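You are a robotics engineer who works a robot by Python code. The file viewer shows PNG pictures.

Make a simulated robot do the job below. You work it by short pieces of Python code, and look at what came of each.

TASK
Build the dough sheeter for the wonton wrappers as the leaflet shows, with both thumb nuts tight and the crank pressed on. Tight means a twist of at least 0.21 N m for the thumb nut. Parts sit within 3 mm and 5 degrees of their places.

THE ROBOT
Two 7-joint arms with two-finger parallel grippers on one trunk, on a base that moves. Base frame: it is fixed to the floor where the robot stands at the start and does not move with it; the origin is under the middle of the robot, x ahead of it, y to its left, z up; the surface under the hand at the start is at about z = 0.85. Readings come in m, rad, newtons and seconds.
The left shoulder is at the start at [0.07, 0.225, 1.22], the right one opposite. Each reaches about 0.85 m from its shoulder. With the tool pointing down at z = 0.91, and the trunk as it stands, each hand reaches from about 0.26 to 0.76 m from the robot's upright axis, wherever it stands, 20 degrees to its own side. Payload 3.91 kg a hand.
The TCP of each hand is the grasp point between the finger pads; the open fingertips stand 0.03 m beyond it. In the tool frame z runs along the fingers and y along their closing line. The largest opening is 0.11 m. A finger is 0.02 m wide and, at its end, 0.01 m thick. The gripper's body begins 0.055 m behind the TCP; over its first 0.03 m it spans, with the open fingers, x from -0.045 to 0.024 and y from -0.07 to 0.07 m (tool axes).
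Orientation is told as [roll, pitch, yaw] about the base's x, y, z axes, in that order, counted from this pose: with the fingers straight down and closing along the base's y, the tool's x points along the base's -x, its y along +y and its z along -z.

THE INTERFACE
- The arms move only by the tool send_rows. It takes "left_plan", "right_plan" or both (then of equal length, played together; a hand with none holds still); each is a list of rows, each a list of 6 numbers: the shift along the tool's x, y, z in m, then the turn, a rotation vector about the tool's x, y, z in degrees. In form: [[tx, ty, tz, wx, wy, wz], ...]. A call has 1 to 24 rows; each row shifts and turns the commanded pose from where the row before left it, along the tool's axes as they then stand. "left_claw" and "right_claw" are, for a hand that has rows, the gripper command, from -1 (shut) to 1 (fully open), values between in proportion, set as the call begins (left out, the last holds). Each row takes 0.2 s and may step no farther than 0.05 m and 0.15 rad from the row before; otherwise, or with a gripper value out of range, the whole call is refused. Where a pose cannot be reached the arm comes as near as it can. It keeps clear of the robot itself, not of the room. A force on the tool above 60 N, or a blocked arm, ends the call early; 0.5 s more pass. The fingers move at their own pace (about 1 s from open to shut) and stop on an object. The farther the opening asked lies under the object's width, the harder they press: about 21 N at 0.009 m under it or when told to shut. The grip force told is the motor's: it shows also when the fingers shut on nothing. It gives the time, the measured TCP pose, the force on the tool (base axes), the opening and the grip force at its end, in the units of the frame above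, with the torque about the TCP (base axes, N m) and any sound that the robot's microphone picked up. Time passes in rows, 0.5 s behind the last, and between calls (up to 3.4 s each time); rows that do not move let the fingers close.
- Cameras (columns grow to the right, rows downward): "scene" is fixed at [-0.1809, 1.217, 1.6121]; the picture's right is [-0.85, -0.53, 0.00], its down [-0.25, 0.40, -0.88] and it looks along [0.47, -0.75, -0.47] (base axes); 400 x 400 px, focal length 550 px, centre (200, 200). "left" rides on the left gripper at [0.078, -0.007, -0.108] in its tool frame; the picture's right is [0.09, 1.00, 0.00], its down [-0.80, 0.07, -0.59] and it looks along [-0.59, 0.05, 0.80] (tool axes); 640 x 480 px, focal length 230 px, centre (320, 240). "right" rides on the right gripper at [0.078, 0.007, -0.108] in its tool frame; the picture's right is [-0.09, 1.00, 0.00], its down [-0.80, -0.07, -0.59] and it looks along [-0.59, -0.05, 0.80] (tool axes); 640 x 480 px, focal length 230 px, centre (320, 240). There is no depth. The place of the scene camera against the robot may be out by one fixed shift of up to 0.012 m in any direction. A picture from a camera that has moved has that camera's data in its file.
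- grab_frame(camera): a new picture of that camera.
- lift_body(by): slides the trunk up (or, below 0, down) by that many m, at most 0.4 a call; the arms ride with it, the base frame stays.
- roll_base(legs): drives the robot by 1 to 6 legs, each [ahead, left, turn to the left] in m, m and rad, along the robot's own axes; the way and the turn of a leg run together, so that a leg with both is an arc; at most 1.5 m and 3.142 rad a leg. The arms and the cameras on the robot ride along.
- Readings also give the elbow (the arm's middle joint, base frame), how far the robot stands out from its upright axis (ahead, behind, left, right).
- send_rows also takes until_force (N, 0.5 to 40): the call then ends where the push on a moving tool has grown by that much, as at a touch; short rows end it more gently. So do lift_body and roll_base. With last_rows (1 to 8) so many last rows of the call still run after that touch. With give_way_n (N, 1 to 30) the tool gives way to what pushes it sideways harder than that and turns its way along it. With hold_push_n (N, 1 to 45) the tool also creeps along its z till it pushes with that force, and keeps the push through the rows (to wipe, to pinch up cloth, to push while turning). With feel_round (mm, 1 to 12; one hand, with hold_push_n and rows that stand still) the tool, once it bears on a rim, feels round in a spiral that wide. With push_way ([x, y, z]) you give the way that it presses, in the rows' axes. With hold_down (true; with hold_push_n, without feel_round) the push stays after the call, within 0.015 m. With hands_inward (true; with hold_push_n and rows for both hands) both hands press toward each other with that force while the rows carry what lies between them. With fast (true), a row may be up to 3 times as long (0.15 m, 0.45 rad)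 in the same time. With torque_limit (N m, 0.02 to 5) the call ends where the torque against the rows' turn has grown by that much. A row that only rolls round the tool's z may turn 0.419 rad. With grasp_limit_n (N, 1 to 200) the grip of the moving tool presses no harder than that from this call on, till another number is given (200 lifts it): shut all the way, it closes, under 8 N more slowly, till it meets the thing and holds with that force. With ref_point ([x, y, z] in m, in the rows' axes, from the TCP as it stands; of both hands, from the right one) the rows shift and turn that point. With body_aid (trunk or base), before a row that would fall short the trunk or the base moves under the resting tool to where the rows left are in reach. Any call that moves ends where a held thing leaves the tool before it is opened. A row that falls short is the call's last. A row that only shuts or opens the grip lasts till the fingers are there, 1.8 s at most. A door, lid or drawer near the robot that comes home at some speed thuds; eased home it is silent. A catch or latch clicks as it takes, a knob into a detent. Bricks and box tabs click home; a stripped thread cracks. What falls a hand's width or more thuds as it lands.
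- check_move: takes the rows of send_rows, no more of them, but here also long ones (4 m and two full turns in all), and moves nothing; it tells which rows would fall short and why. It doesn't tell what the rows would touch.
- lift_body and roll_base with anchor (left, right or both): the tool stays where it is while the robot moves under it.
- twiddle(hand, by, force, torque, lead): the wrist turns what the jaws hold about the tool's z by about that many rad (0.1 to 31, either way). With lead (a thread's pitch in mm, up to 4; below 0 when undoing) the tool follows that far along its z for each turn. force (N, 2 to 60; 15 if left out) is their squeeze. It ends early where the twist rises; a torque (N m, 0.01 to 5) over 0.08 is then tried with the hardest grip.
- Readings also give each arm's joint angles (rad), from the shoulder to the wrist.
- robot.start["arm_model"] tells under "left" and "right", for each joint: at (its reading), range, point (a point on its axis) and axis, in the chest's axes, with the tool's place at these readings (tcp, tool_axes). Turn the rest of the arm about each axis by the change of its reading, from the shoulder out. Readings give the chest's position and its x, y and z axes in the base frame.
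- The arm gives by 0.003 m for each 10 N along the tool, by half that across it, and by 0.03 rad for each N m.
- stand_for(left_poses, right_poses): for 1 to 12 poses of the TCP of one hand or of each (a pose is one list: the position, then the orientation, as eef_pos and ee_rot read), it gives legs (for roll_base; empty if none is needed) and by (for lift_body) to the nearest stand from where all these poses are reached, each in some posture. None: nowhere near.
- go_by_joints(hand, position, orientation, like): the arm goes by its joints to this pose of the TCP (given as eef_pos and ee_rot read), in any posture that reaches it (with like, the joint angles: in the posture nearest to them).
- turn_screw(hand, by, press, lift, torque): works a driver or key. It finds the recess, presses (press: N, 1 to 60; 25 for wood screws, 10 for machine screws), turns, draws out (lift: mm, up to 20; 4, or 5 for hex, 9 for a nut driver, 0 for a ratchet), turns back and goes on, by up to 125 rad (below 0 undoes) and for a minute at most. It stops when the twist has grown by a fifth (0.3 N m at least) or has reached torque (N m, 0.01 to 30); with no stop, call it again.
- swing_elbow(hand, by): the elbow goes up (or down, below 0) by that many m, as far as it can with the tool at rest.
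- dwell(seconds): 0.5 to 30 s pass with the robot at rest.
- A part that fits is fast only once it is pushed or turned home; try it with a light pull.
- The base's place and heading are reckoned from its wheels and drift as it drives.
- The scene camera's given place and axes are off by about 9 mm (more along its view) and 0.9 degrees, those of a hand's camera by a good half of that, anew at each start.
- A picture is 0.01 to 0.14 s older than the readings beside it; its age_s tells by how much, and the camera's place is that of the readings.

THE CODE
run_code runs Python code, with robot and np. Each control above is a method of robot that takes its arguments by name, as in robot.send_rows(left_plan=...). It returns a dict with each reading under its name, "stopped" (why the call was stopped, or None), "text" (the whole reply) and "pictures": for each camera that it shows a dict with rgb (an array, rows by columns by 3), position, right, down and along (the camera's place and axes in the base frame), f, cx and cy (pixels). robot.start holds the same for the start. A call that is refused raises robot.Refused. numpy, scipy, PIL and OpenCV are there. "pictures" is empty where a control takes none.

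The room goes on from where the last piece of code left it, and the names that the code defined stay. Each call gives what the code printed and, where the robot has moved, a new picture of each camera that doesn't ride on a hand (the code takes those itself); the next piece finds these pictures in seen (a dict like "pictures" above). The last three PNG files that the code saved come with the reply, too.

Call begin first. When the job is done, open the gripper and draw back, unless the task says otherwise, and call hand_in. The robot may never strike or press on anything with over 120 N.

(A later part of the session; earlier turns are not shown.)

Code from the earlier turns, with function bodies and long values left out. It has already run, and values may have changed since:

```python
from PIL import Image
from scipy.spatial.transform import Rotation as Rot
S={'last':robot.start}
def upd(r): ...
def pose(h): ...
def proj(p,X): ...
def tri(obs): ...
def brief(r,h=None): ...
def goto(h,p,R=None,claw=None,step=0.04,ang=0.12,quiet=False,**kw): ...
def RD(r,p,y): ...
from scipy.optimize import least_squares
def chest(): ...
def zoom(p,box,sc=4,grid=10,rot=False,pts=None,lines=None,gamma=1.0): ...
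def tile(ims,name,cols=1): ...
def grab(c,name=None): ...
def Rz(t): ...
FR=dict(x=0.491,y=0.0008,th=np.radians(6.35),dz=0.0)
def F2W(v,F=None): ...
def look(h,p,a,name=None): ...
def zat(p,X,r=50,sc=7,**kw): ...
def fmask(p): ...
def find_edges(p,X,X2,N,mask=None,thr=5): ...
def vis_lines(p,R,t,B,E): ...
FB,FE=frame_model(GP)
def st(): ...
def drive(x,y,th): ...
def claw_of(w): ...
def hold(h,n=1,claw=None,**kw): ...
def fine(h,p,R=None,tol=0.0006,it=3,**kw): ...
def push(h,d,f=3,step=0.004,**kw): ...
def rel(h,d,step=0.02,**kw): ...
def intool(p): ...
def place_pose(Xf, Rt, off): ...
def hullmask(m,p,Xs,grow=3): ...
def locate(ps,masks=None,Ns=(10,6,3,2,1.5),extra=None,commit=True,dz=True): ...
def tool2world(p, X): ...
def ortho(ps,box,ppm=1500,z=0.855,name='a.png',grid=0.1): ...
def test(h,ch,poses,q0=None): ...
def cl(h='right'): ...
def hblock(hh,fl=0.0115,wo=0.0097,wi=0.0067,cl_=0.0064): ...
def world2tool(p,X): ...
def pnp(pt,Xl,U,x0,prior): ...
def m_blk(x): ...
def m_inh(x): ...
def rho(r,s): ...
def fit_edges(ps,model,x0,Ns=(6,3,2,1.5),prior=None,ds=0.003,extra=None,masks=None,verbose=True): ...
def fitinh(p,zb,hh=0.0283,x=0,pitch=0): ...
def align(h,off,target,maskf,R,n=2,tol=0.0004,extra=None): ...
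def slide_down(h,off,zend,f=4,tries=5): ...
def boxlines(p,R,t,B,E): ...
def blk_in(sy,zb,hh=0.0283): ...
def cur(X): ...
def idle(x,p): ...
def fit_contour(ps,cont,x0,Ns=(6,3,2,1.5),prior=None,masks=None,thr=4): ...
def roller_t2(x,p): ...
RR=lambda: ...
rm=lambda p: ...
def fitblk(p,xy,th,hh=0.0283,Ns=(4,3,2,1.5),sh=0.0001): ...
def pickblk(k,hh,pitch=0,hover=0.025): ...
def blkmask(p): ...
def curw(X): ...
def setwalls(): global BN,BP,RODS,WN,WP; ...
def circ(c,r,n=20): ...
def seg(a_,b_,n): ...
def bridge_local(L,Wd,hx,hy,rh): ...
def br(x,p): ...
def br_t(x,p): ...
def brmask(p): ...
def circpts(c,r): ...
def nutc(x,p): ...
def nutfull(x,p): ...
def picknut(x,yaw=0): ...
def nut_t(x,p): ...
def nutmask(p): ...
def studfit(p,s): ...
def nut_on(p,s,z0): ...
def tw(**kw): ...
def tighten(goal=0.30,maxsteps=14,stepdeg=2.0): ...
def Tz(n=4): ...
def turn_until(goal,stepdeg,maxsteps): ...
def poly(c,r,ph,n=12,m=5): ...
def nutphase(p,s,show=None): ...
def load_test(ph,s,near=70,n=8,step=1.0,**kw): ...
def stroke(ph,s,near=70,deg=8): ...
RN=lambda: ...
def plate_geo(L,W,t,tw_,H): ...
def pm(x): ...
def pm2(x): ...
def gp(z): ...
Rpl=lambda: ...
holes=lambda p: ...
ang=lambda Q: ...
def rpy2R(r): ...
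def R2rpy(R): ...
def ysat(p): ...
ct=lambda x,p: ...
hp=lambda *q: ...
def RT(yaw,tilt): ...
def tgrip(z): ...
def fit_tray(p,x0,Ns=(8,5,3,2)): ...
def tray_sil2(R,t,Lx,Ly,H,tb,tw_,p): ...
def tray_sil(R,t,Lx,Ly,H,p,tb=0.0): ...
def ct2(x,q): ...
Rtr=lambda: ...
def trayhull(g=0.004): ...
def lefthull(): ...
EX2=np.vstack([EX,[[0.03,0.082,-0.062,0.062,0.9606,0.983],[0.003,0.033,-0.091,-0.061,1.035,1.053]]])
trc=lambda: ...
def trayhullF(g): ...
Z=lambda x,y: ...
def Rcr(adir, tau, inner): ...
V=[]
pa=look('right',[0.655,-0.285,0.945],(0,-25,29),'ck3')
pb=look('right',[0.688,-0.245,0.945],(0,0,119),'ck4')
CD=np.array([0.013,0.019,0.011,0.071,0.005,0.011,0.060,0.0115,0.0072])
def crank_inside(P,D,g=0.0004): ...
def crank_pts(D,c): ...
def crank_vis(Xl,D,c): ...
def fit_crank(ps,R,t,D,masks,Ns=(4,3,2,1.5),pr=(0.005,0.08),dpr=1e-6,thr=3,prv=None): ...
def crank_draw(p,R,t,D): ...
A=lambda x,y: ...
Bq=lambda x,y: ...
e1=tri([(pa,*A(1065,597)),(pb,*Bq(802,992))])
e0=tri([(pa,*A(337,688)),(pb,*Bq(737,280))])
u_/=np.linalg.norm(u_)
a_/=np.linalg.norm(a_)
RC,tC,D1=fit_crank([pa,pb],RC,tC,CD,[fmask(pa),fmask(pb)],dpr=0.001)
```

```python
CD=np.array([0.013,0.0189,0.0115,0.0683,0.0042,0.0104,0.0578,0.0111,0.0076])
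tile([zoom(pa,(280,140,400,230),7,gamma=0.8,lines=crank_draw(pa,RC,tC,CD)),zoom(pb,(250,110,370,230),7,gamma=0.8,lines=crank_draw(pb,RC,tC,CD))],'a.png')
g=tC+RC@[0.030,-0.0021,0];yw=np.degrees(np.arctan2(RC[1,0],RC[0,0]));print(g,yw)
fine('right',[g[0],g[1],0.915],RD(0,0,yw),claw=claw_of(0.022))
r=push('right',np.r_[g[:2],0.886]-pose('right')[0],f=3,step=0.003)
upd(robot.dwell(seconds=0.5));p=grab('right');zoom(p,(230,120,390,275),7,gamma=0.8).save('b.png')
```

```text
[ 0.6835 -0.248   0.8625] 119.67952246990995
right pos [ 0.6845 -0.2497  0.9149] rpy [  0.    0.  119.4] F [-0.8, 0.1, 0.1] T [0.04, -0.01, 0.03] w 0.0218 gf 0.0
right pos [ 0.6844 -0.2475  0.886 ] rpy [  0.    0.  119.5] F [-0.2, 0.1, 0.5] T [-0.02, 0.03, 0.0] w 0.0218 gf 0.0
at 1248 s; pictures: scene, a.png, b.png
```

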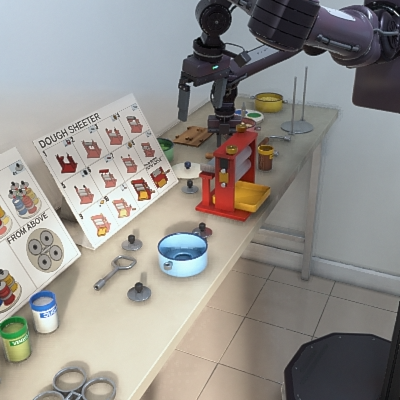

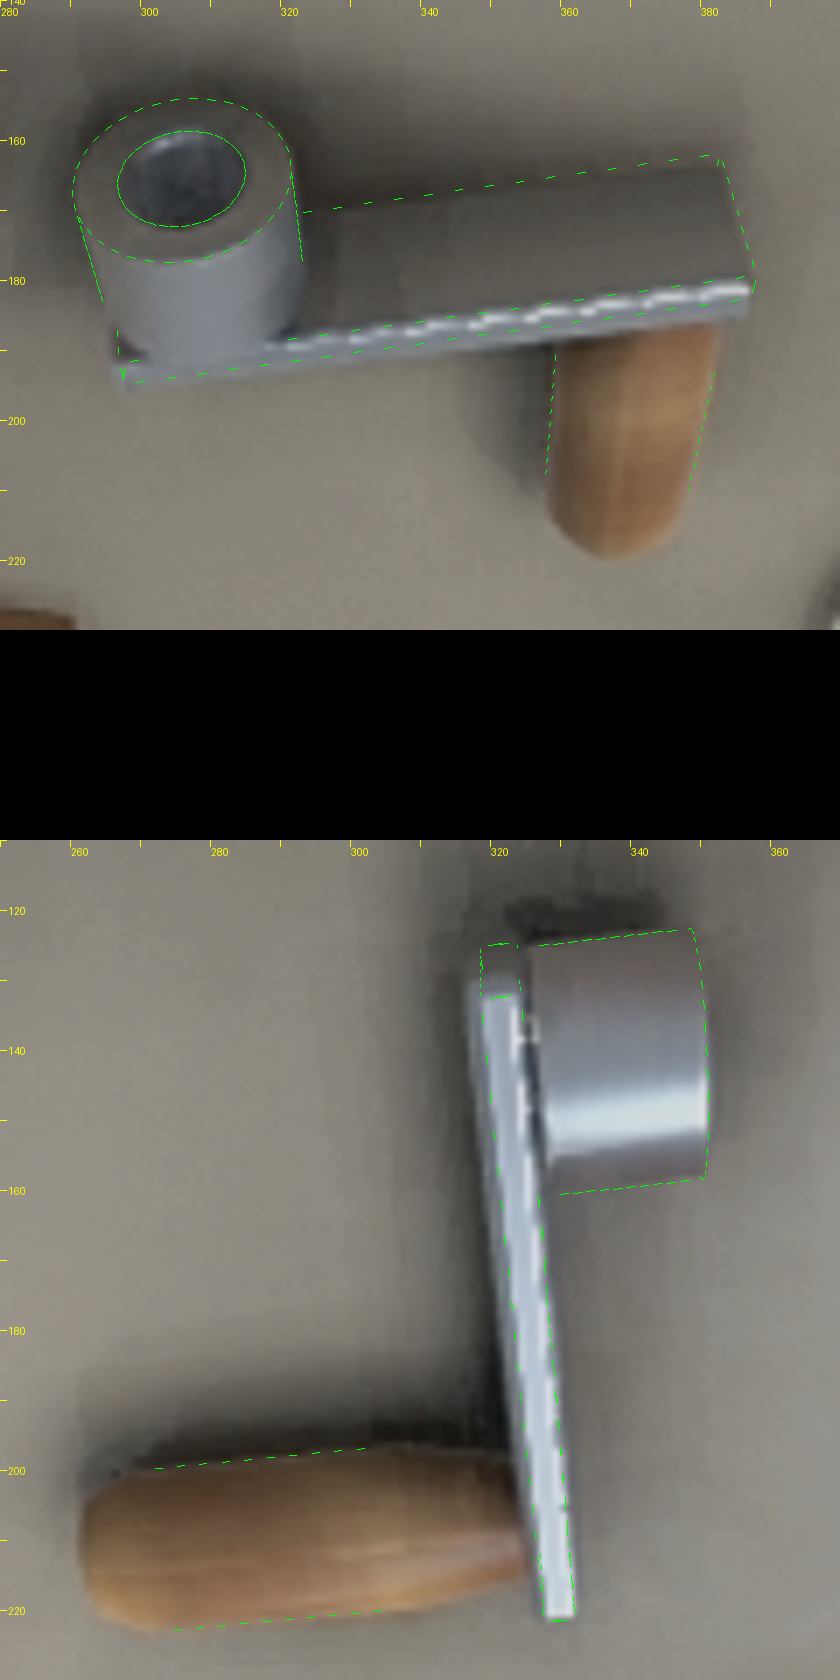

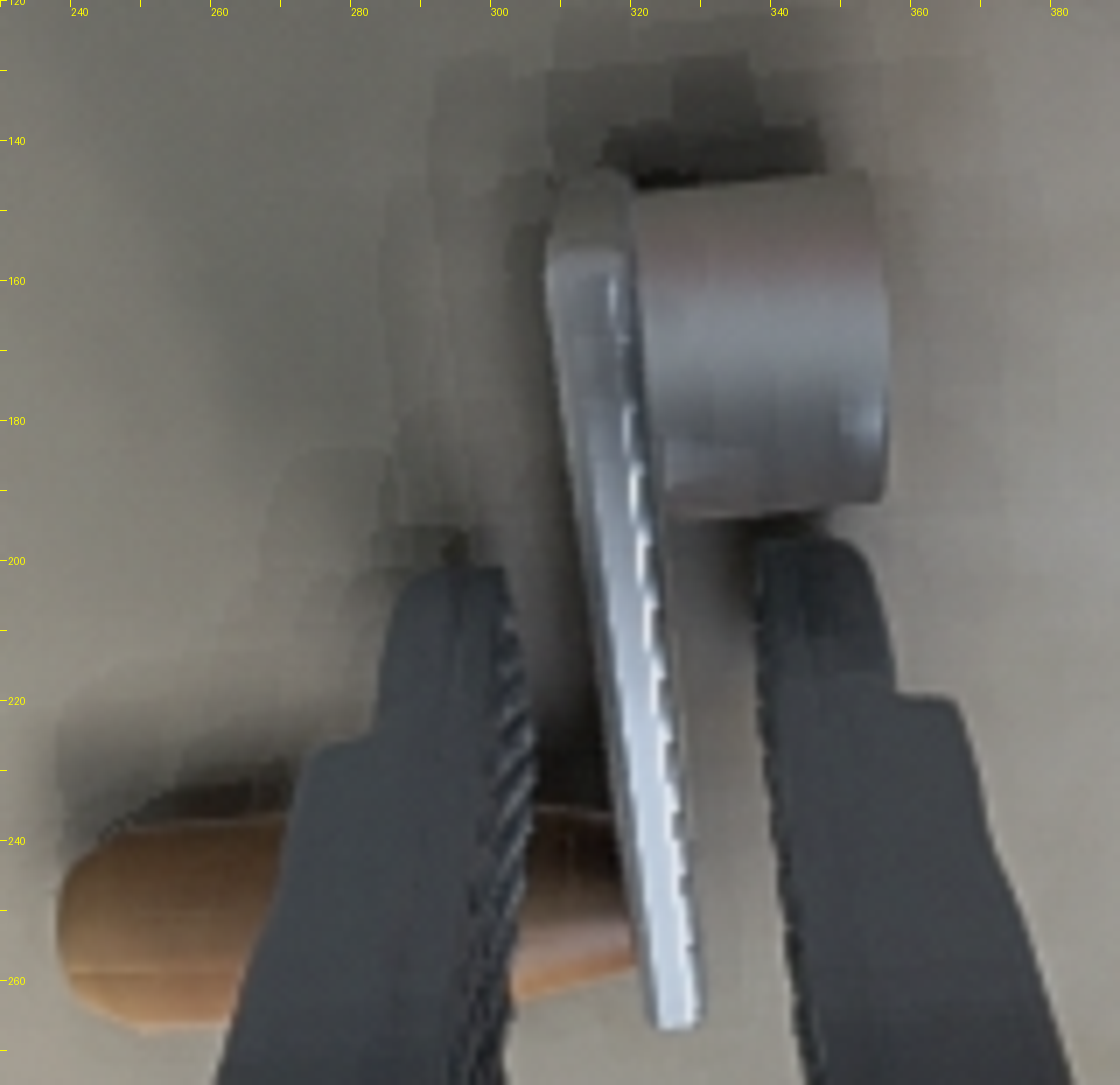

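```python
r=hold('right',7,-1);brief(r,'right')
rel('right',[0,0,0.06],step=0.012)
upd(robot.dwell(seconds=1));print(S['last']['right_mean force'])
goto('right',[0.655,-0.20,0.946],RD(0,0,7.5),ang=0.1)
goto('right',[0.655,-0.20,0.894],RD(0,0,7.5),step=0.012)
r=push('right',[0,0,-0.012],f=2,step=0.002)
upd(robot.dwell(seconds=0.5));pA,RA=pose('right')
r=hold('right',5,claw_of(0.02))
rel('right',[0,0,0.06],step=0.012)
RC2=Rz(np.radians(7.5-119.6))@RC;tC2=np.r_[pA[:2],0.864]-np.r_[(RC2@[0.030,-0.0025,0])[:2],0]
goto('right',[0.65,-0.205,0.945],claw=claw_of(0.07))
upd(robot.dwell(seconds=0.5));pa=grab('right','ck5')
RC2,tC2,_=fit_crank([pa],RC2,tC2,CD,[fmask(pa)],prv=[.004,.004,.0005,.02,.02,.06]);print(tC2,np.degrees(Rot.from_matrix(RC2).as_euler('xyz')))
zoom(pa,(230,100,390,250),7,gamma=0.8,lines=crank_draw(pa,RC2,tC2,CD)).save('a.png')
```

```text
right pos [ 0.684  -0.2477  0.8864] rpy [  0.1   0.  119.5] F [0.3, 0.1, 0.2] T [0.01, 0.02, 0.03] w 0.0061 gf 21.0
right pos [ 0.6832 -0.2463  0.9456] rpy [  0.1   0.  119.4] F [0.1, 0.9, -1.3] T [0.01, 0.0, 0.0] w 0.0061 gf 20.4
[0.13, 0.23, -1.17]
right pos [ 0.6554 -0.2013  0.946 ] rpy [0.2 0.3 7.5] F [-0.3, 0.1, -1.0] T [0.02, -0.02, -0.01] w 0.0061 gf 21.5
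right pos [ 0.6551 -0.2005  0.8934] rpy [ 0.1 -0.6  7.6] F [-0.9, 0.2, -1.8] T [0.02, 0.0, 0.04] w 0.0061 gf 21.0
right pos [ 0.6564 -0.1998  0.8874] rpy [ 0.1 -0.5  7.6] F [0.2, 0.3, -1.6] T [0.03, 0.02, -0.05] w 0.0061 gf 21.4
STOPPED: stopped in row 6 (right hand): the force on the tool changed by as much as was asked; the commanded pose now lies on the row's line, as far along as the tool got
right pos [ 0.6553 -0.1996  0.9483] rpy [ 0.  -0.4  7.7] F [0.6, 0.4, -0.3] T [-0.01, -0.01, 0.01] w 0.02 gf 0.0
right pos [ 0.6506 -0.2055  0.946 ] rpy [-0.2 -0.2  7.7] F [0.3, 0.0, 0.2] T [-0.04, -0.02, 0.01] w 0.0697 gf 0.0
crank fit n 111 med px 0.10 dx mm [-0.1 -0.3 -0.1] deg [0.2 0.  0.5]
[ 0.6263 -0.2016  0.8639] [0.3358 3.2192 8.1267]
at 1267 s; pictures: scene, a.png
```

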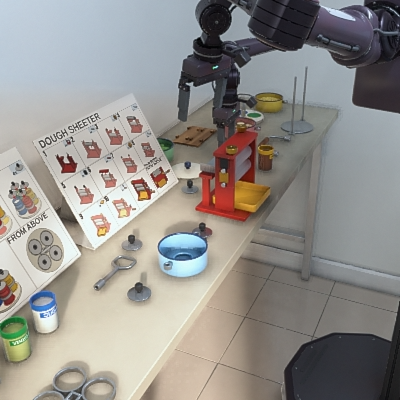

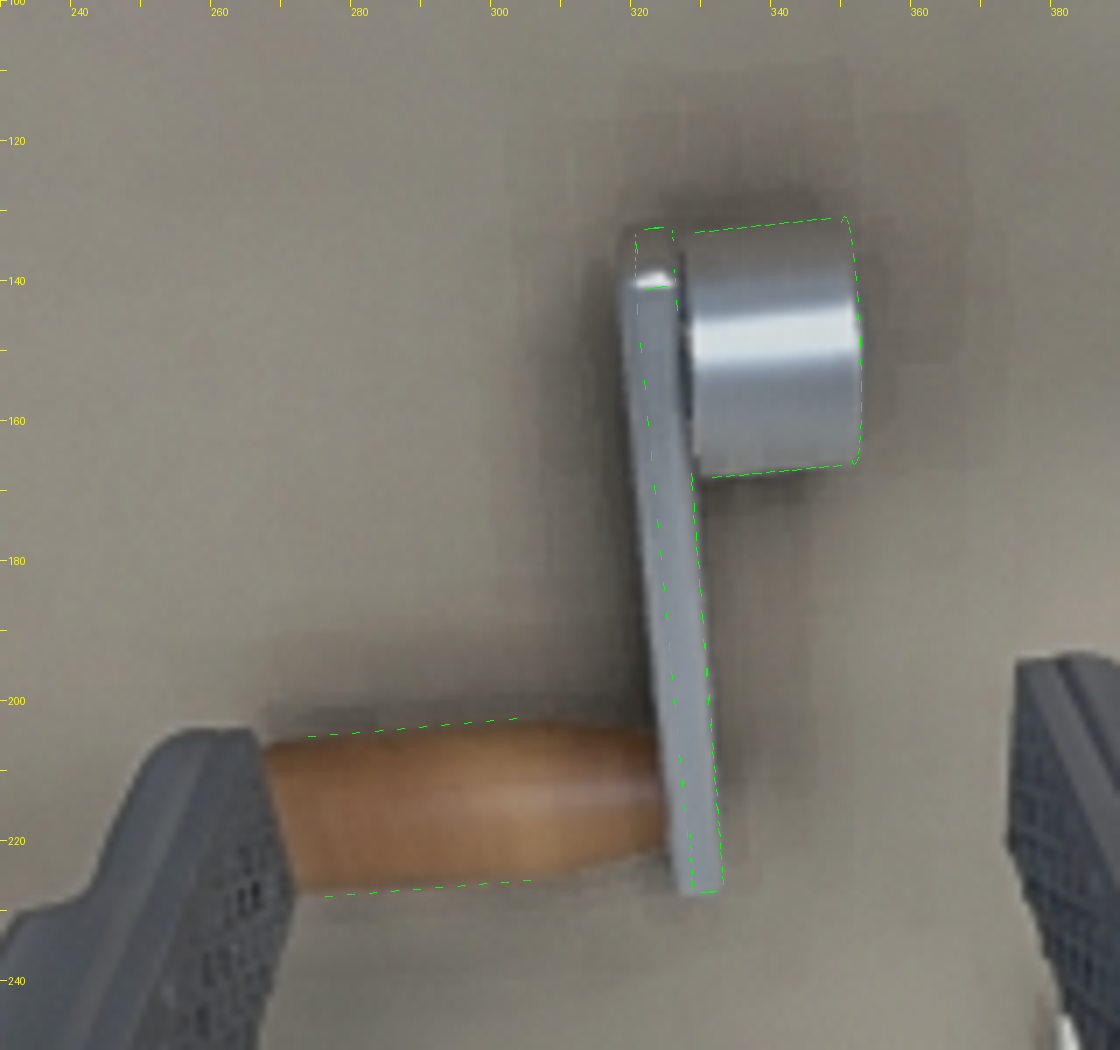

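```python
CD[4]=0.006
TAU=27
adir=lambda R:np.arctan2(R[1,1],R[0,1])
Rg=Rcr(adir(RC2),TAU,False);print(np.degrees(R2rpy(Rg)))
def hubgrip(yc,up=0): return tC2+RC2@[0,yc,0]-Rg[:,2]*0.0228+[0,0,up]
test('right',chest(),[(hubgrip(0.0175),Rg),(hubgrip(0.0175,0.1),Rg)],q0=np.array(S['last']['right_joint angles']))
goto('right',hubgrip(0.02,0.09),Rg,claw=claw_of(0.042))
fine('right',hubgrip(0.022,0.035),Rg,step=0.015)
upd(robot.dwell(seconds=0.5));pb=grab('right','ck6')
RC3,tC3,_=fit_crank([pb],RC2,tC2,CD,[fmask(pb)],prv=[.003,.003,.0007,.01,.01,.03]);print(tC3,np.degrees(Rot.from_matrix(RC3).as_euler('xyz')))
zoom(pb,(190,90,390,250),7,gamma=0.8,lines=crank_draw(pb,RC3,tC3,CD)).save('a.png');st()
```

```text
[ -0.     -27.      98.1078]
    [ 0.625 -0.195  0.884] err 0.000 m 0.52 [ 1.18  0.3  -1.74  0.77 -0.95  0.38  0.37] el [ 0.4  -0.4   1.26] side 0.474(8) back 0.276(36) rod 0.190(14)
    [ 0.625 -0.195  0.984] err 0.000 m 0.49 [ 1.41  0.47 -1.8   1.13 -0.98  0.4   0.59] el [ 0.4  -0.44  1.32] side 0.427(8) back 0.276(36) rod 0.203(48)
right pos [ 0.6226 -0.1919  0.974 ] rpy [ -0.6 -27.   98.3] F [0.2, 1.3, 0.1] T [0.0, 0.02, -0.02] w 0.0417 gf 0.1
right pos [ 0.6255 -0.1894  0.9203] rpy [  0.1 -26.7  98.4] F [-0.2, -1.1, -0.9] T [0.03, -0.04, 0.0] w 0.0417 gf 0.1
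crank fit n 130 med px 0.10 dx mm [-0.1  1.4 -1.3] deg [ 0.2 -0.2  0.6]
[ 0.6259 -0.2002  0.8626] [0.5986 2.9753 8.7487]
left [0.4543 0.23   1.2163] [  0.1 -10.1  -7.3] q [2.838, 1.286, -2.543, 2.213, -1.482, 0.274, 2.25] el [0.1735, 0.4058, 1.4512]
right [ 0.6255 -0.1898  0.9203] [  0.1 -26.7  98.4] q [1.269, 0.391, -1.752, 0.972, -0.963, 0.351, 0.473] el [0.3985, -0.4232, 1.2776]
base [0.058, -0.0998, 0.001] chest [0.0646, -0.1008, 1.3667] out [0.634, 0.265, 0.588, 0.393]
at 1273 s; pictures: scene, a.png
```

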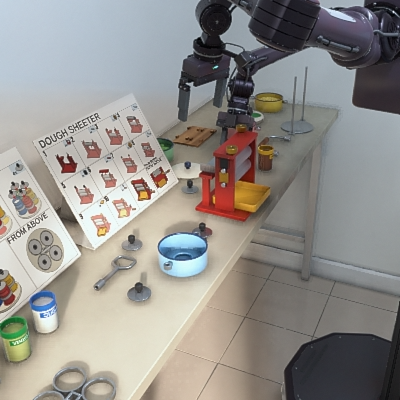

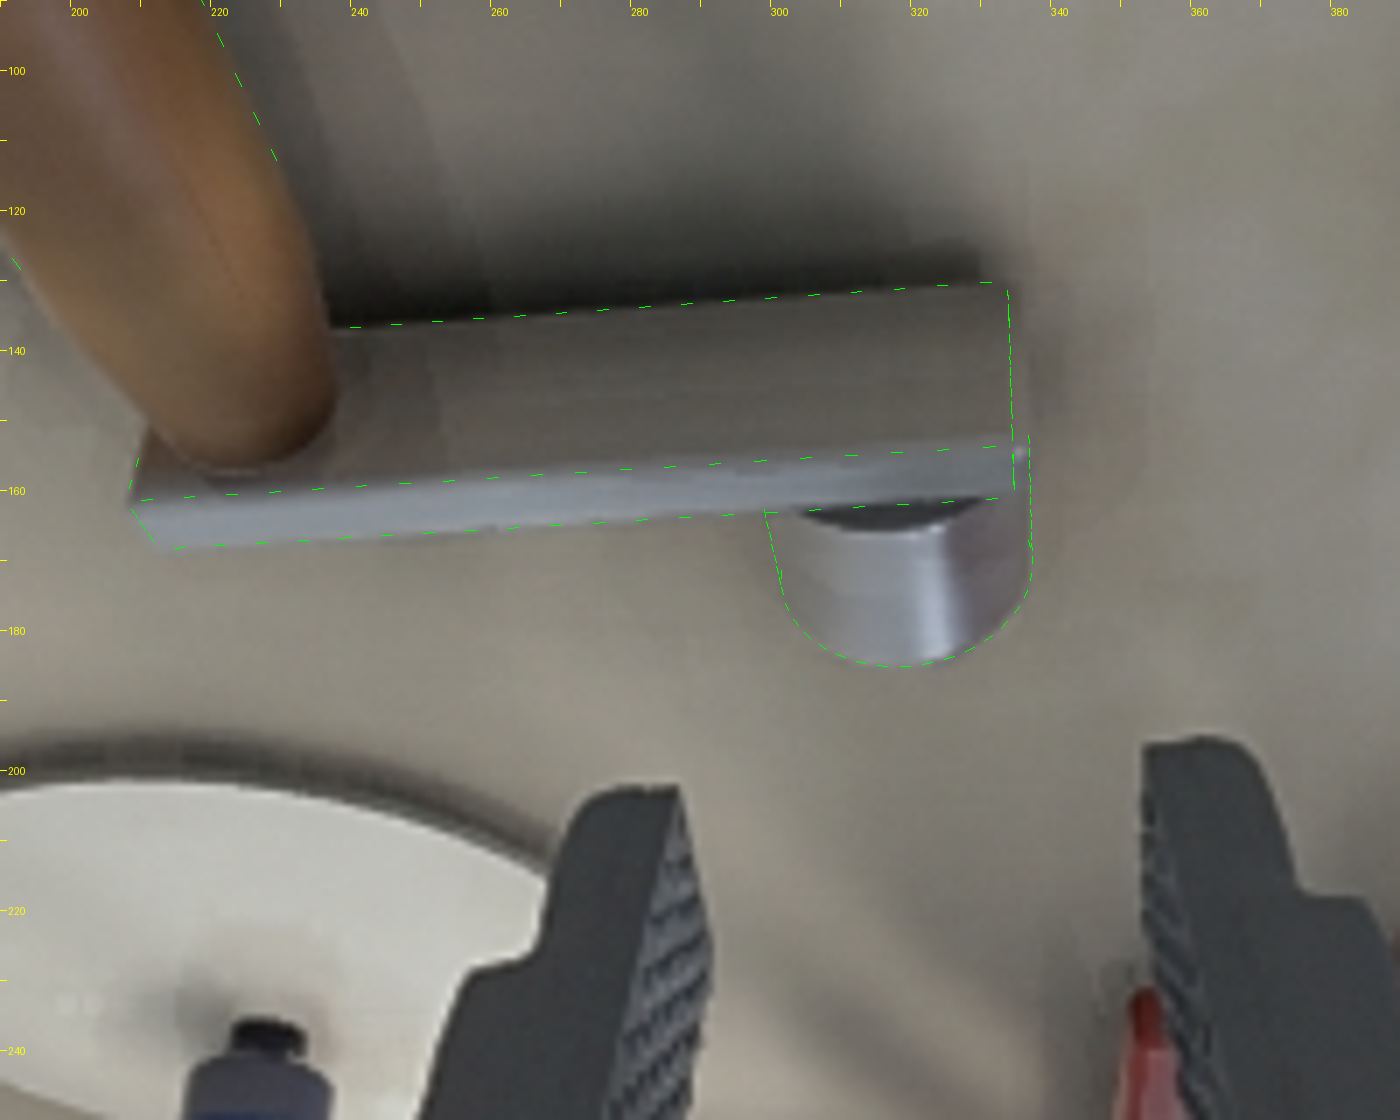

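```python
CD[2]=0.0128
tC2[0]=0.6261;RC2=Rz(np.radians(0.3))@RC2;Rg=Rcr(adir(RC2),TAU,False)
fine('right',hubgrip(0.0187,0.016),Rg,step=0.008)
r=push('right',hubgrip(0.0187)-pose('right')[0],f=2,step=0.002)
upd(robot.dwell(seconds=0.5));p1=grab('right','ck7');print(RC2.T@(pose('right')[0]+pose('right')[1][:,2]*0.0228-tC2))
zoom(p1,(170,130,400,280),7,gamma=0.7).save('a.png')
```

```text
right pos [ 0.6244 -0.1945  0.9022] rpy [ -0.1 -26.8  98.7] F [0.0, -0.4, -0.8] T [-0.01, -0.01, -0.02] w 0.0417 gf 0.1
right pos [ 0.625  -0.1918  0.8839] rpy [ -0.1 -26.8  98.7] F [0.6, 0.4, 0.6] T [0.0, 0.0, 0.05] w 0.0417 gf 0.1
[ 0.0004  0.02   -0.0004]
at 1278 s; pictures: scene, a.png
```

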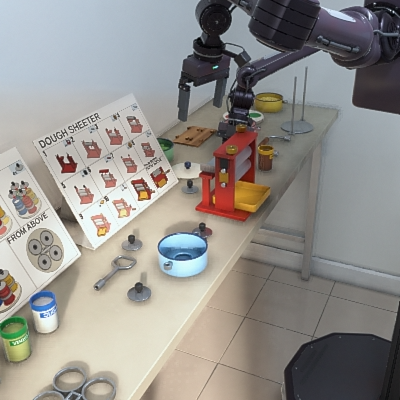

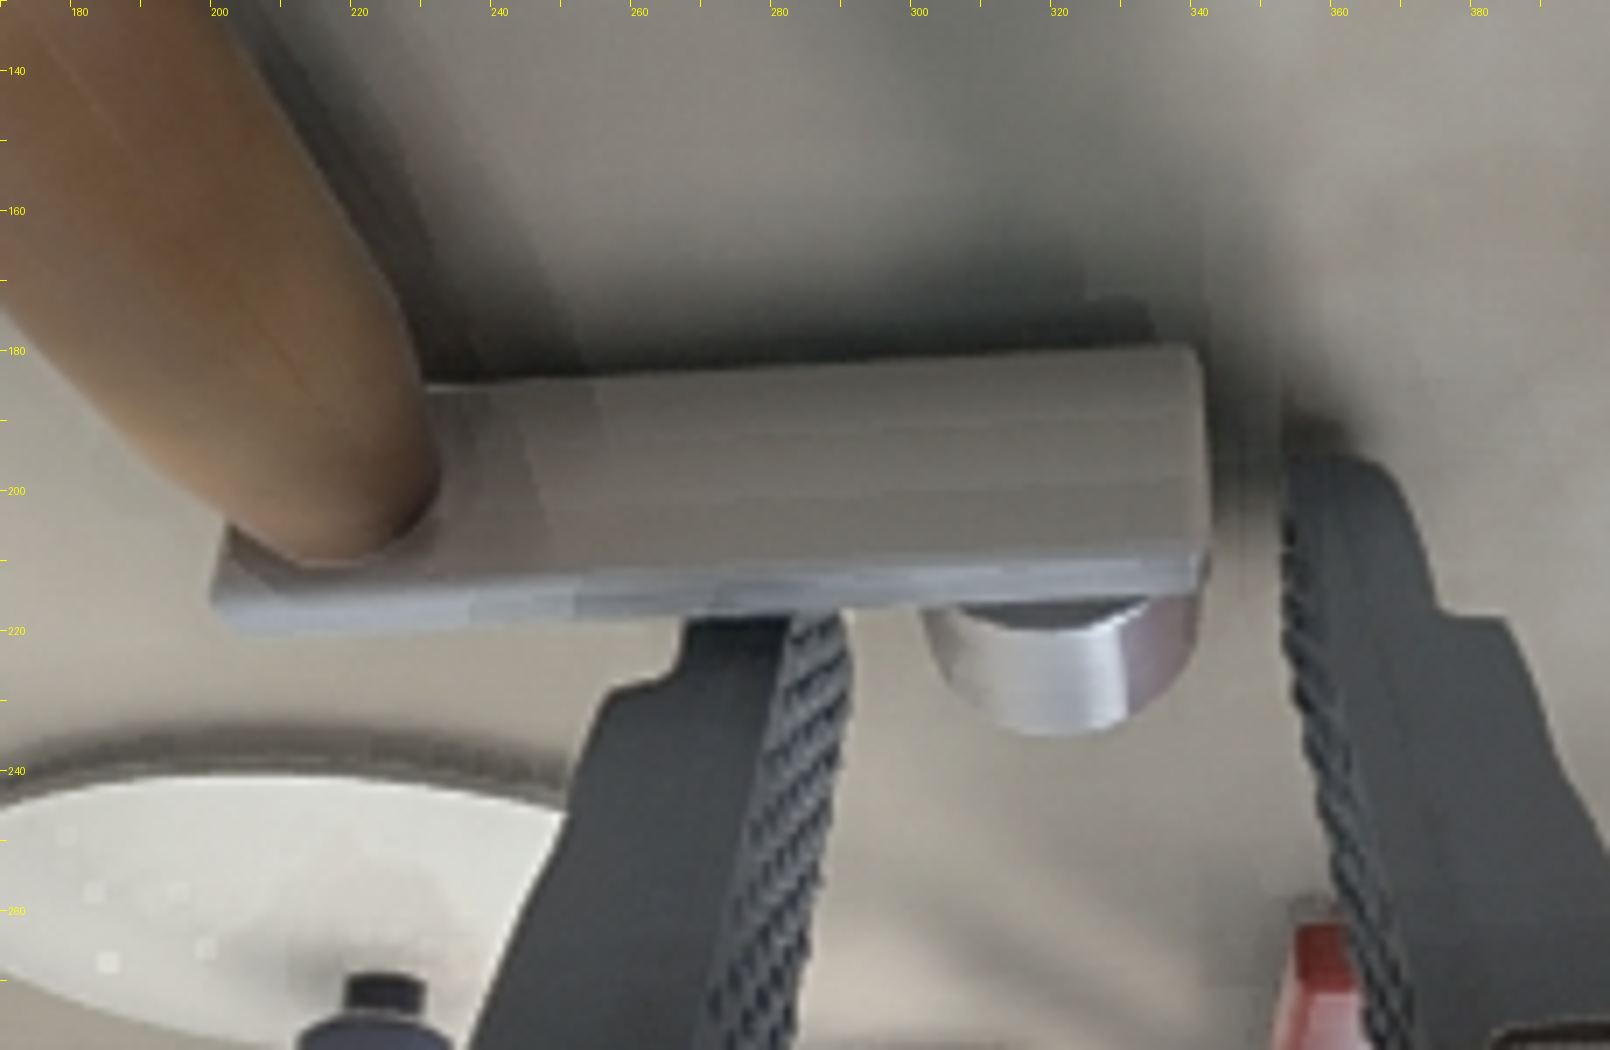

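```python
def crankmask(p):
    m=fmask(p);m[:214,:338]=255;return m
RC3,tC3,_=fit_crank([p1],RC2,tC2,CD,[crankmask(p1)],prv=[.003,.003,.0007,.01,.01,.03])
cr=RC3.T@(tool2world(p1,[0,0,0.0228])-tC3);print('crossing',cr)
rel('right',RC2[:,1]*(0.018-cr[1]),step=0.001)
r=hold('right',7,-1);brief(r,'right')
upd(robot.dwell(seconds=0.5));p2=grab('right','ck8')
rel('right',[0,0,0.02],step=0.004)
upd(robot.dwell(seconds=2));p3=grab('right','ck9');brief(S['last'],'right');print(S['last']['right_mean force'])
tile([zoom(q,(150,130,400,260),6,gamma=0.7) for q in(p2,p3)],'a.png')
```

```text
crank fit n 128 med px 0.19 dx mm [-0.3  1.5 -0.4] deg [ 0.  -0.9 -0.2]
crossing [ 0.0007  0.0174 -0.0004]
right pos [ 0.6252 -0.192   0.8841] rpy [ -0.1 -26.8  98.7] F [-0.5, 0.2, 0.3] T [0.01, 0.03, 0.01] w 0.0417 gf 0.0
right pos [ 0.6255 -0.1921  0.8841] rpy [  0.  -26.8  98.4] F [0.1, 0.0, -0.4] T [0.0, -0.04, -0.01] w 0.0254 gf 21.2
right pos [ 0.624  -0.1928  0.9036] rpy [  0.2 -26.7  98.3] F [0.7, 0.8, -1.6] T [0.02, 0.06, 0.0] w 0.0254 gf 21.0
right pos [ 0.6241 -0.1928  0.9036] rpy [  0.2 -26.8  98.4] F [0.8, -0.4, -1.4] T [0.02, 0.01, 0.04] w 0.0254 gf 21.6
[0.02, -0.03, -1.03]
at 1285 s; pictures: scene, a.png
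```

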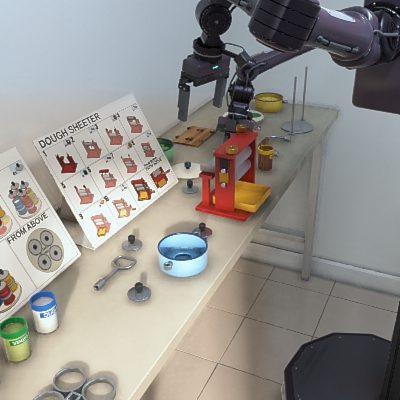

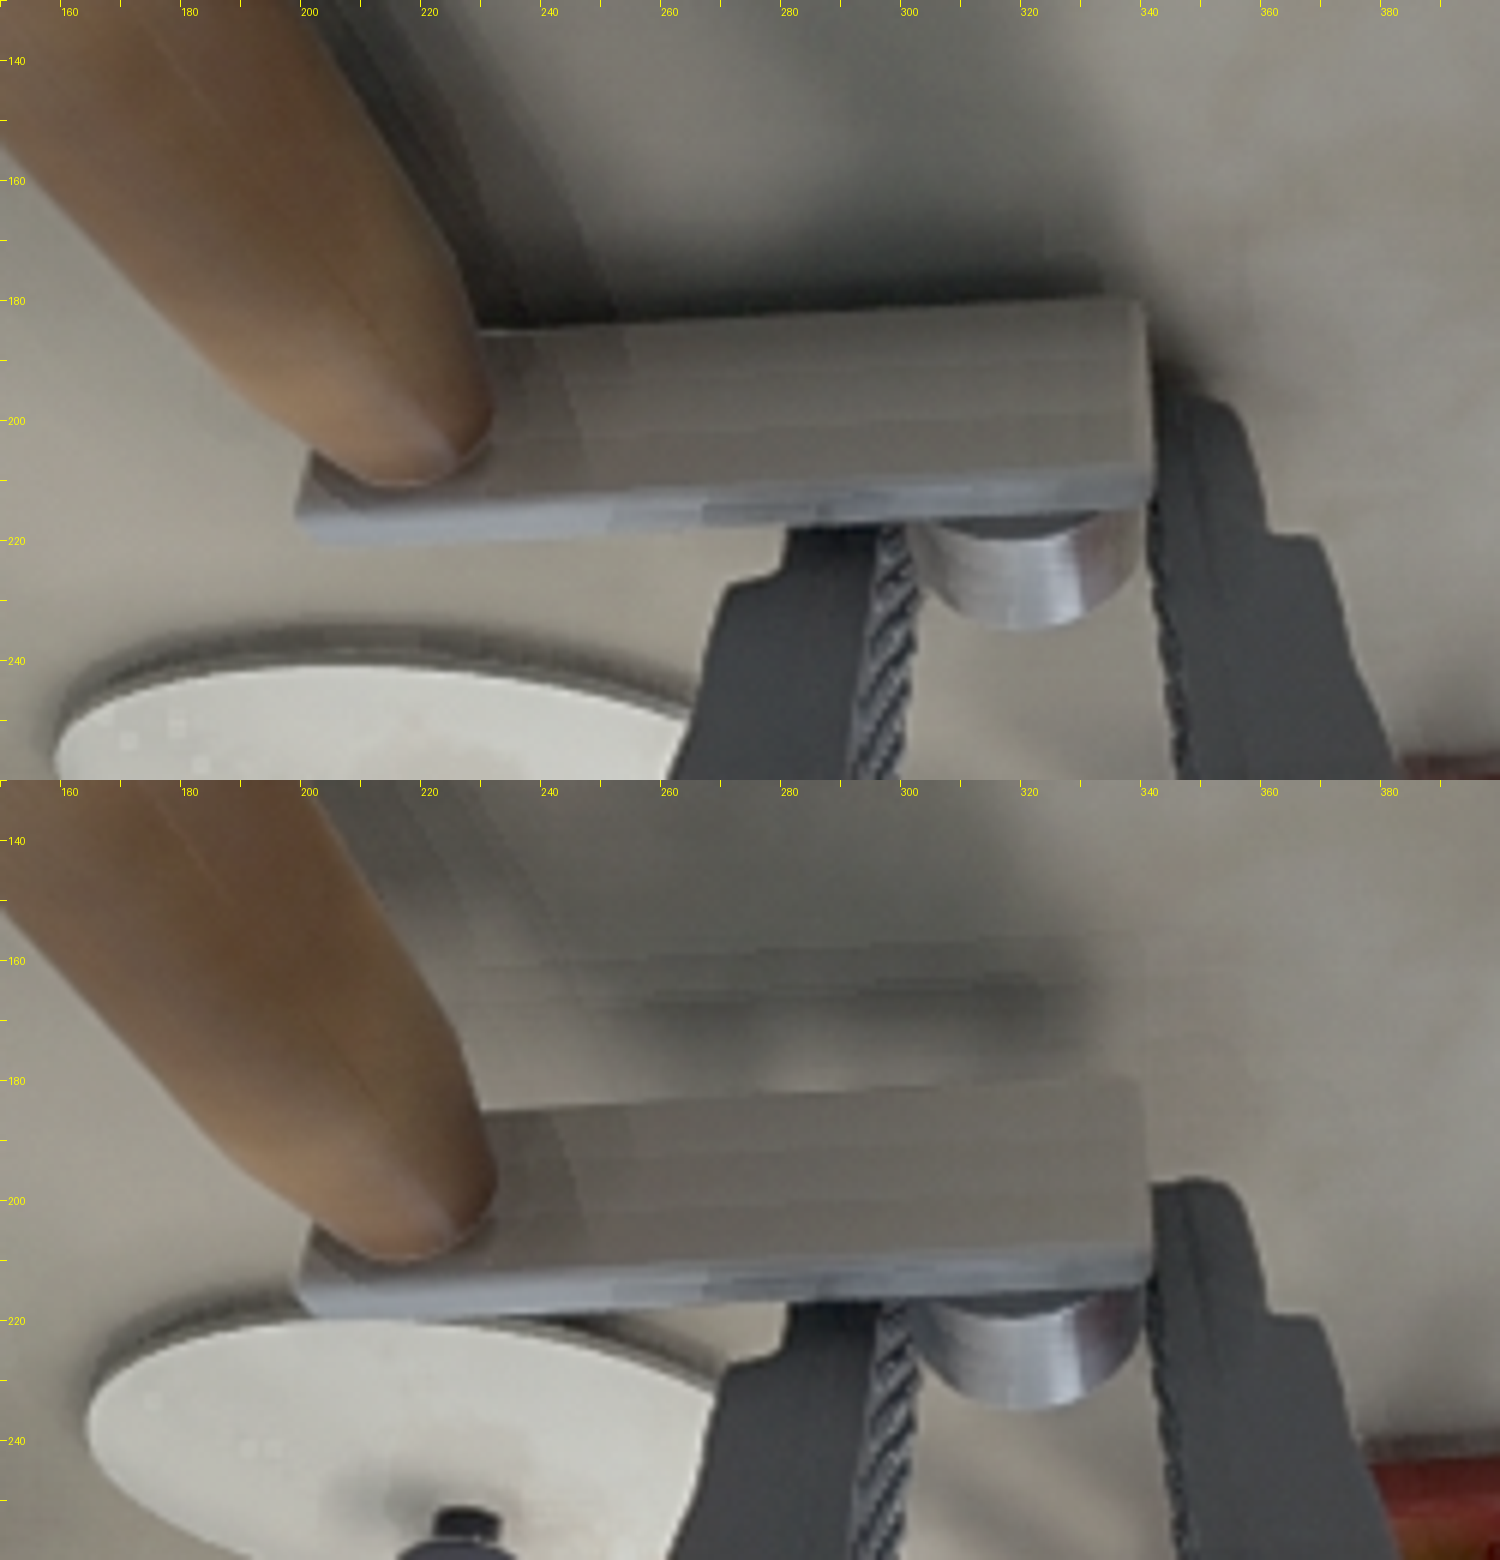

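```python
RC3,tC3,_=fit_crank([p2],RC3,tC3,CD,[crankmask(p2)],prv=[.003,.003,.0005,.005,.01,.03])
offC=world2tool(p2,tC3+RC3@[0,CD[1],0]);RCt=p2['tR'].T@RC3;print(offC,np.degrees(Rot.from_matrix(RC3).as_euler('xyz')))
aT=RCt[:,1];print('axis in tool',aT,np.degrees(np.arccos(aT[2])))
Rck=lambda:Rcr(FR['th']+np.pi/2,TAU,False)
rel('right',[0,0,0.10],step=0.012)
goto('right',place_pose([0.03,-0.18,1.03],Rck(),offC),Rck(),step=0.015)
upd(robot.dwell(seconds=0.5));q1=grab('right','ck10')
goto('right',place_pose([-0.02,-0.16,1.0],Rck(),offC),Rck(),step=0.015)
upd(robot.dwell(seconds=0.5));q2=grab('right','ck11')
Mx=(Rz(FR['th']),np.array([FR['x'],FR['y'],FR['dz']]),np.vstack([FB,EX2]),FE)
tile([zoom(q,(140,60,500,280),4,gamma=0.7,lines=vis_lines(q,*Mx)) for q in(q1,q2)],'a.png')
```

```text
crank fit n 86 med px 0.10 dx mm [1.2 1.  0.4] deg [-0.  -0.4 -0.3]
[-0.0017  0.0001  0.0239] [0.2909 1.9912 7.9526]
axis in tool [-0.8952 -0.0076  0.4457] 63.53444558799245
right pos [ 0.6256 -0.1922  1.0028] rpy [  0.2 -26.8  98.4] F [-0.4, -0.5, -1.5] T [0.04, 0.08, -0.02] w 0.0254 gf 21.0
right pos [ 0.5426 -0.1728  1.0523] rpy [ -0.1 -26.6  97.2] F [-0.4, 0.0, -1.6] T [-0.01, 0.05, -0.02] w 0.0254 gf 20.9
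right pos [ 0.4898 -0.1594  1.0208] rpy [  0.2 -27.1  97.2] F [-0.2, -0.5, -1.1] T [0.05, 0.07, -0.01] w 0.0254 gf 21.3
at 1292 s; pictures: scene, a.png
```

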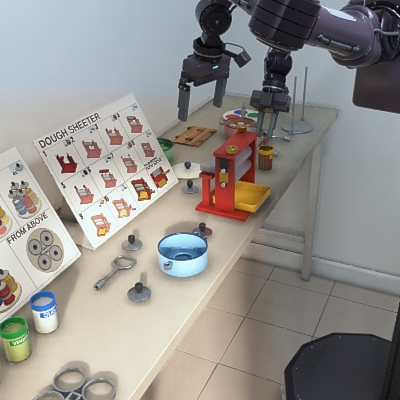

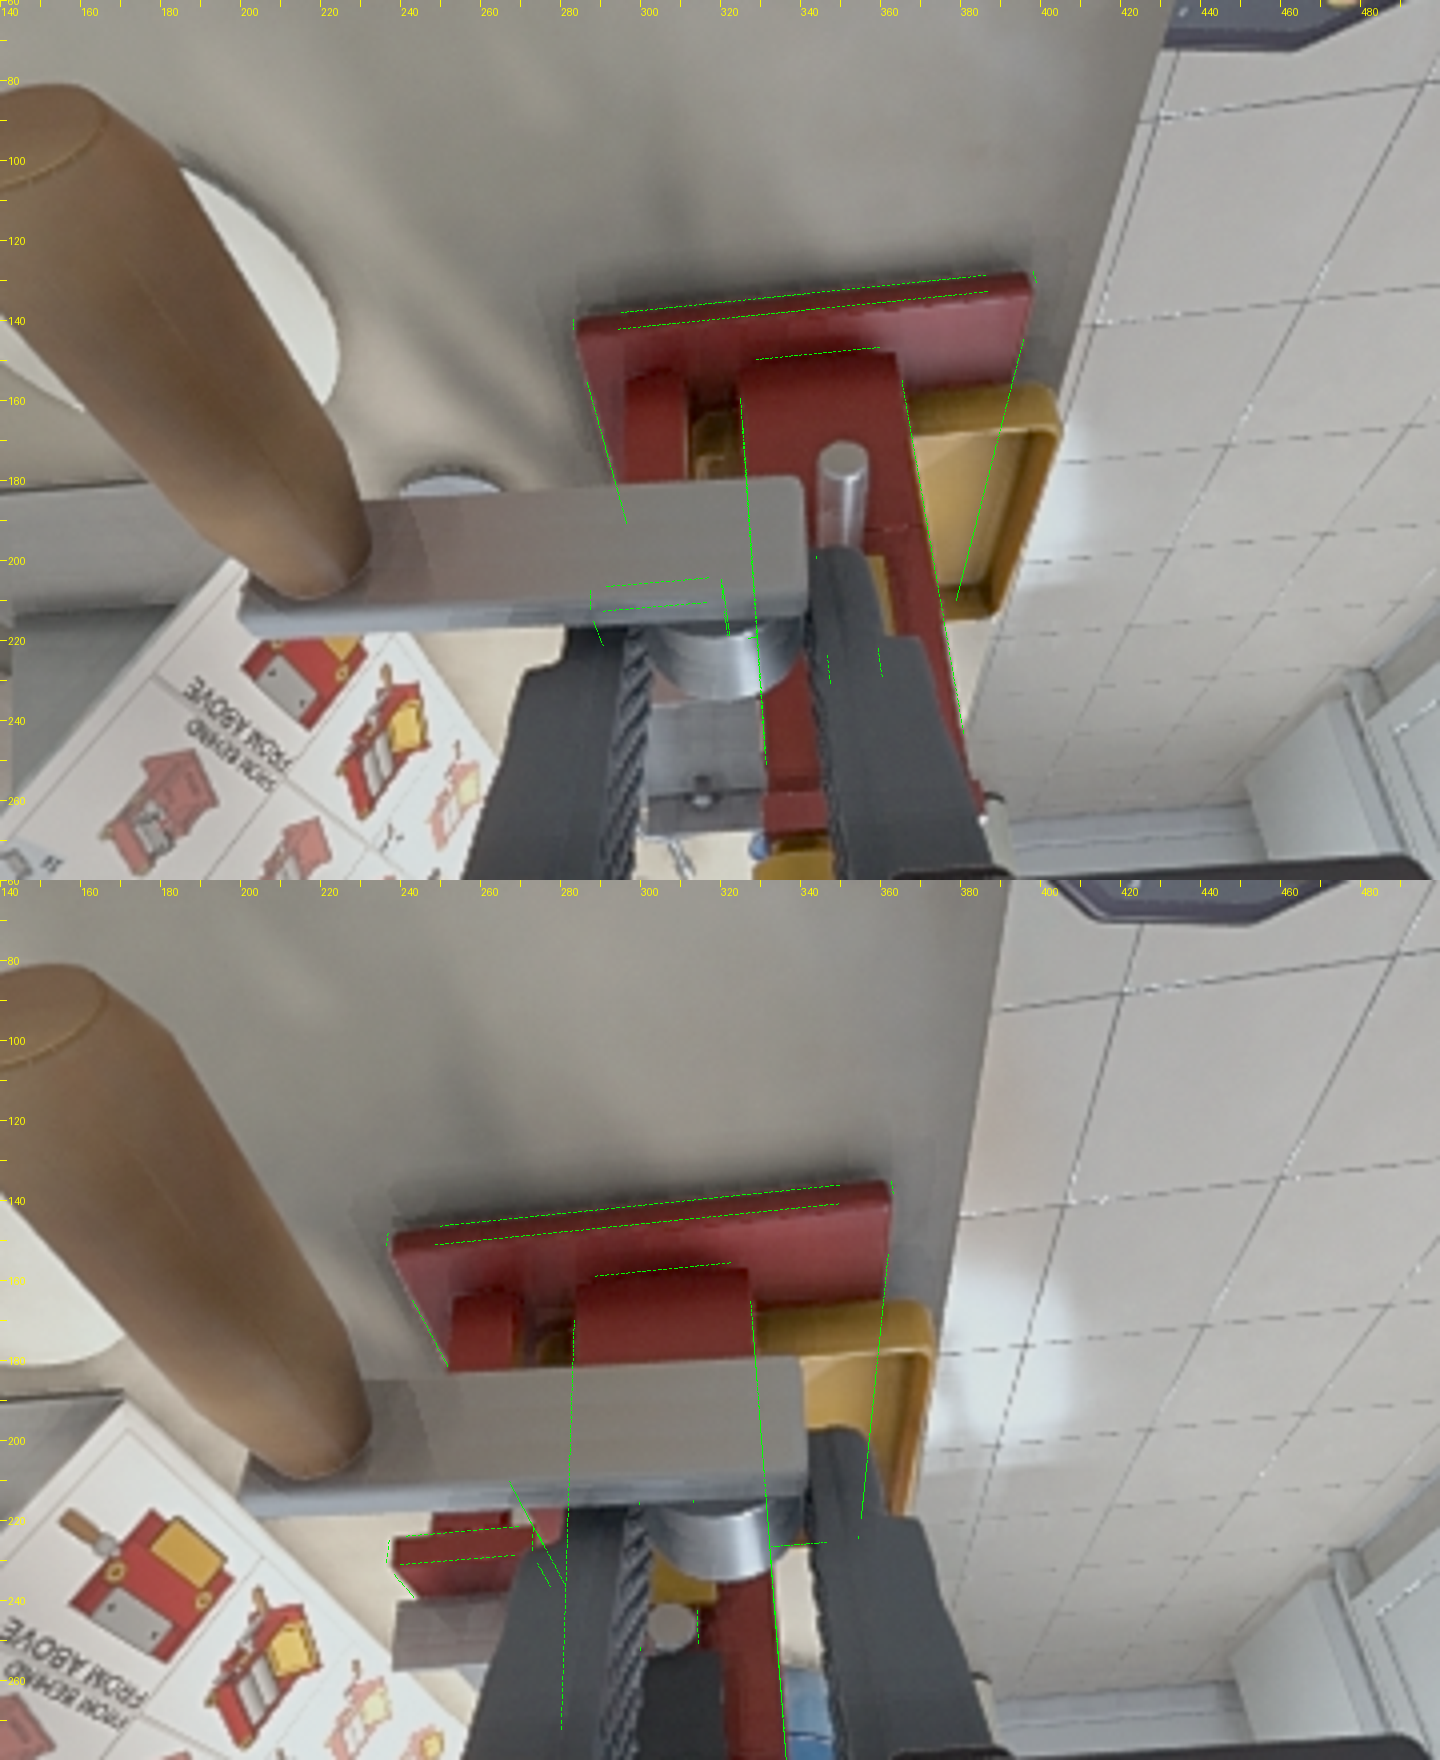

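```python
SH=F2W([0,-0.122,0.9457]);VV=[]
for X in([0.0,-0.135,1.03],[0.045,-0.145,0.965],[0.0,-0.155,0.9457]):
    fine('right',place_pose(X,Rck(),offC),Rck(),step=0.012,it=2)
    upd(robot.dwell(seconds=0.6));VV.append(grab('right'))
def shaft_ring(c,r_=0.0062):
    t=np.linspace(0,2*np.pi,32,endpoint=False);f=lambda t:c+np.stack([r_*np.cos(t),0*t,r_*np.sin(t)],1)@Rz(FR['th']).T;return f(t),f(t+0.03)
ims=[zat(q,SH,r=22,sc=14,gamma=0.8,pts=proj(q,shaft_ring(SH)[0])[::4]) for q in VV]
Image.fromarray(np.hstack([np.asarray(i) for i in ims])).save('a.png')
def crank_intool(p,R=None,t=None):
    q=intool(p);m=crankmask(p)
    R=RCt if R is None else R;t=offC-RCt@[0,CD[1],0] if t is None else t
    return fit_crank([q],R,t,CD,[m],Ns=(2,1.5),prv=[.0003,.001,.0003,.03,.03,.005])
for q in(p2,p3,VV[-1]): crank_intool(q)
Image.fromarray(np.hstack([np.asarray(zoom(q,(110,70,360,250),3,gamma=0.7)) for q in(p2,VV[-1])])).save('b.png')
```

```text
right pos [ 0.5063 -0.1329  1.0506] rpy [  0.2 -26.9  97.1] F [0.6, 0.1, -2.5] T [0.06, 0.02, -0.01] w 0.0254 gf 20.8
right pos [ 0.5539 -0.1359  0.9855] rpy [ -0.1 -27.3  97.5] F [-0.1, -0.5, -0.9] T [0.05, 0.01, -0.01] w 0.0254 gf 21.0
right pos [ 0.5111 -0.1531  0.9683] rpy [  0.1 -26.9  97.4] F [-0.7, -0.4, -2.3] T [0.03, 0.09, 0.02] w 0.0254 gf 21.0
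box (296, 121, 340, 165) sc 14
box (360, 183, 404, 227) sc 14
box (304, 215, 348, 259) sc 14
crank fit n 86 med px 0.09 dx mm [-0. -0.  0.] deg [-0.1 -0.1 -0. ]
crank fit n 82 med px 0.10 dx mm [ 0.1 -0.1 -0.1] deg [1.  0.1 0. ]
crank fit n 83 med px 0.19 dx mm [-0.1 -0.6  0.1] deg [0.9 0.4 0. ]
at 1300 s; pictures: scene, a.png, b.png
```

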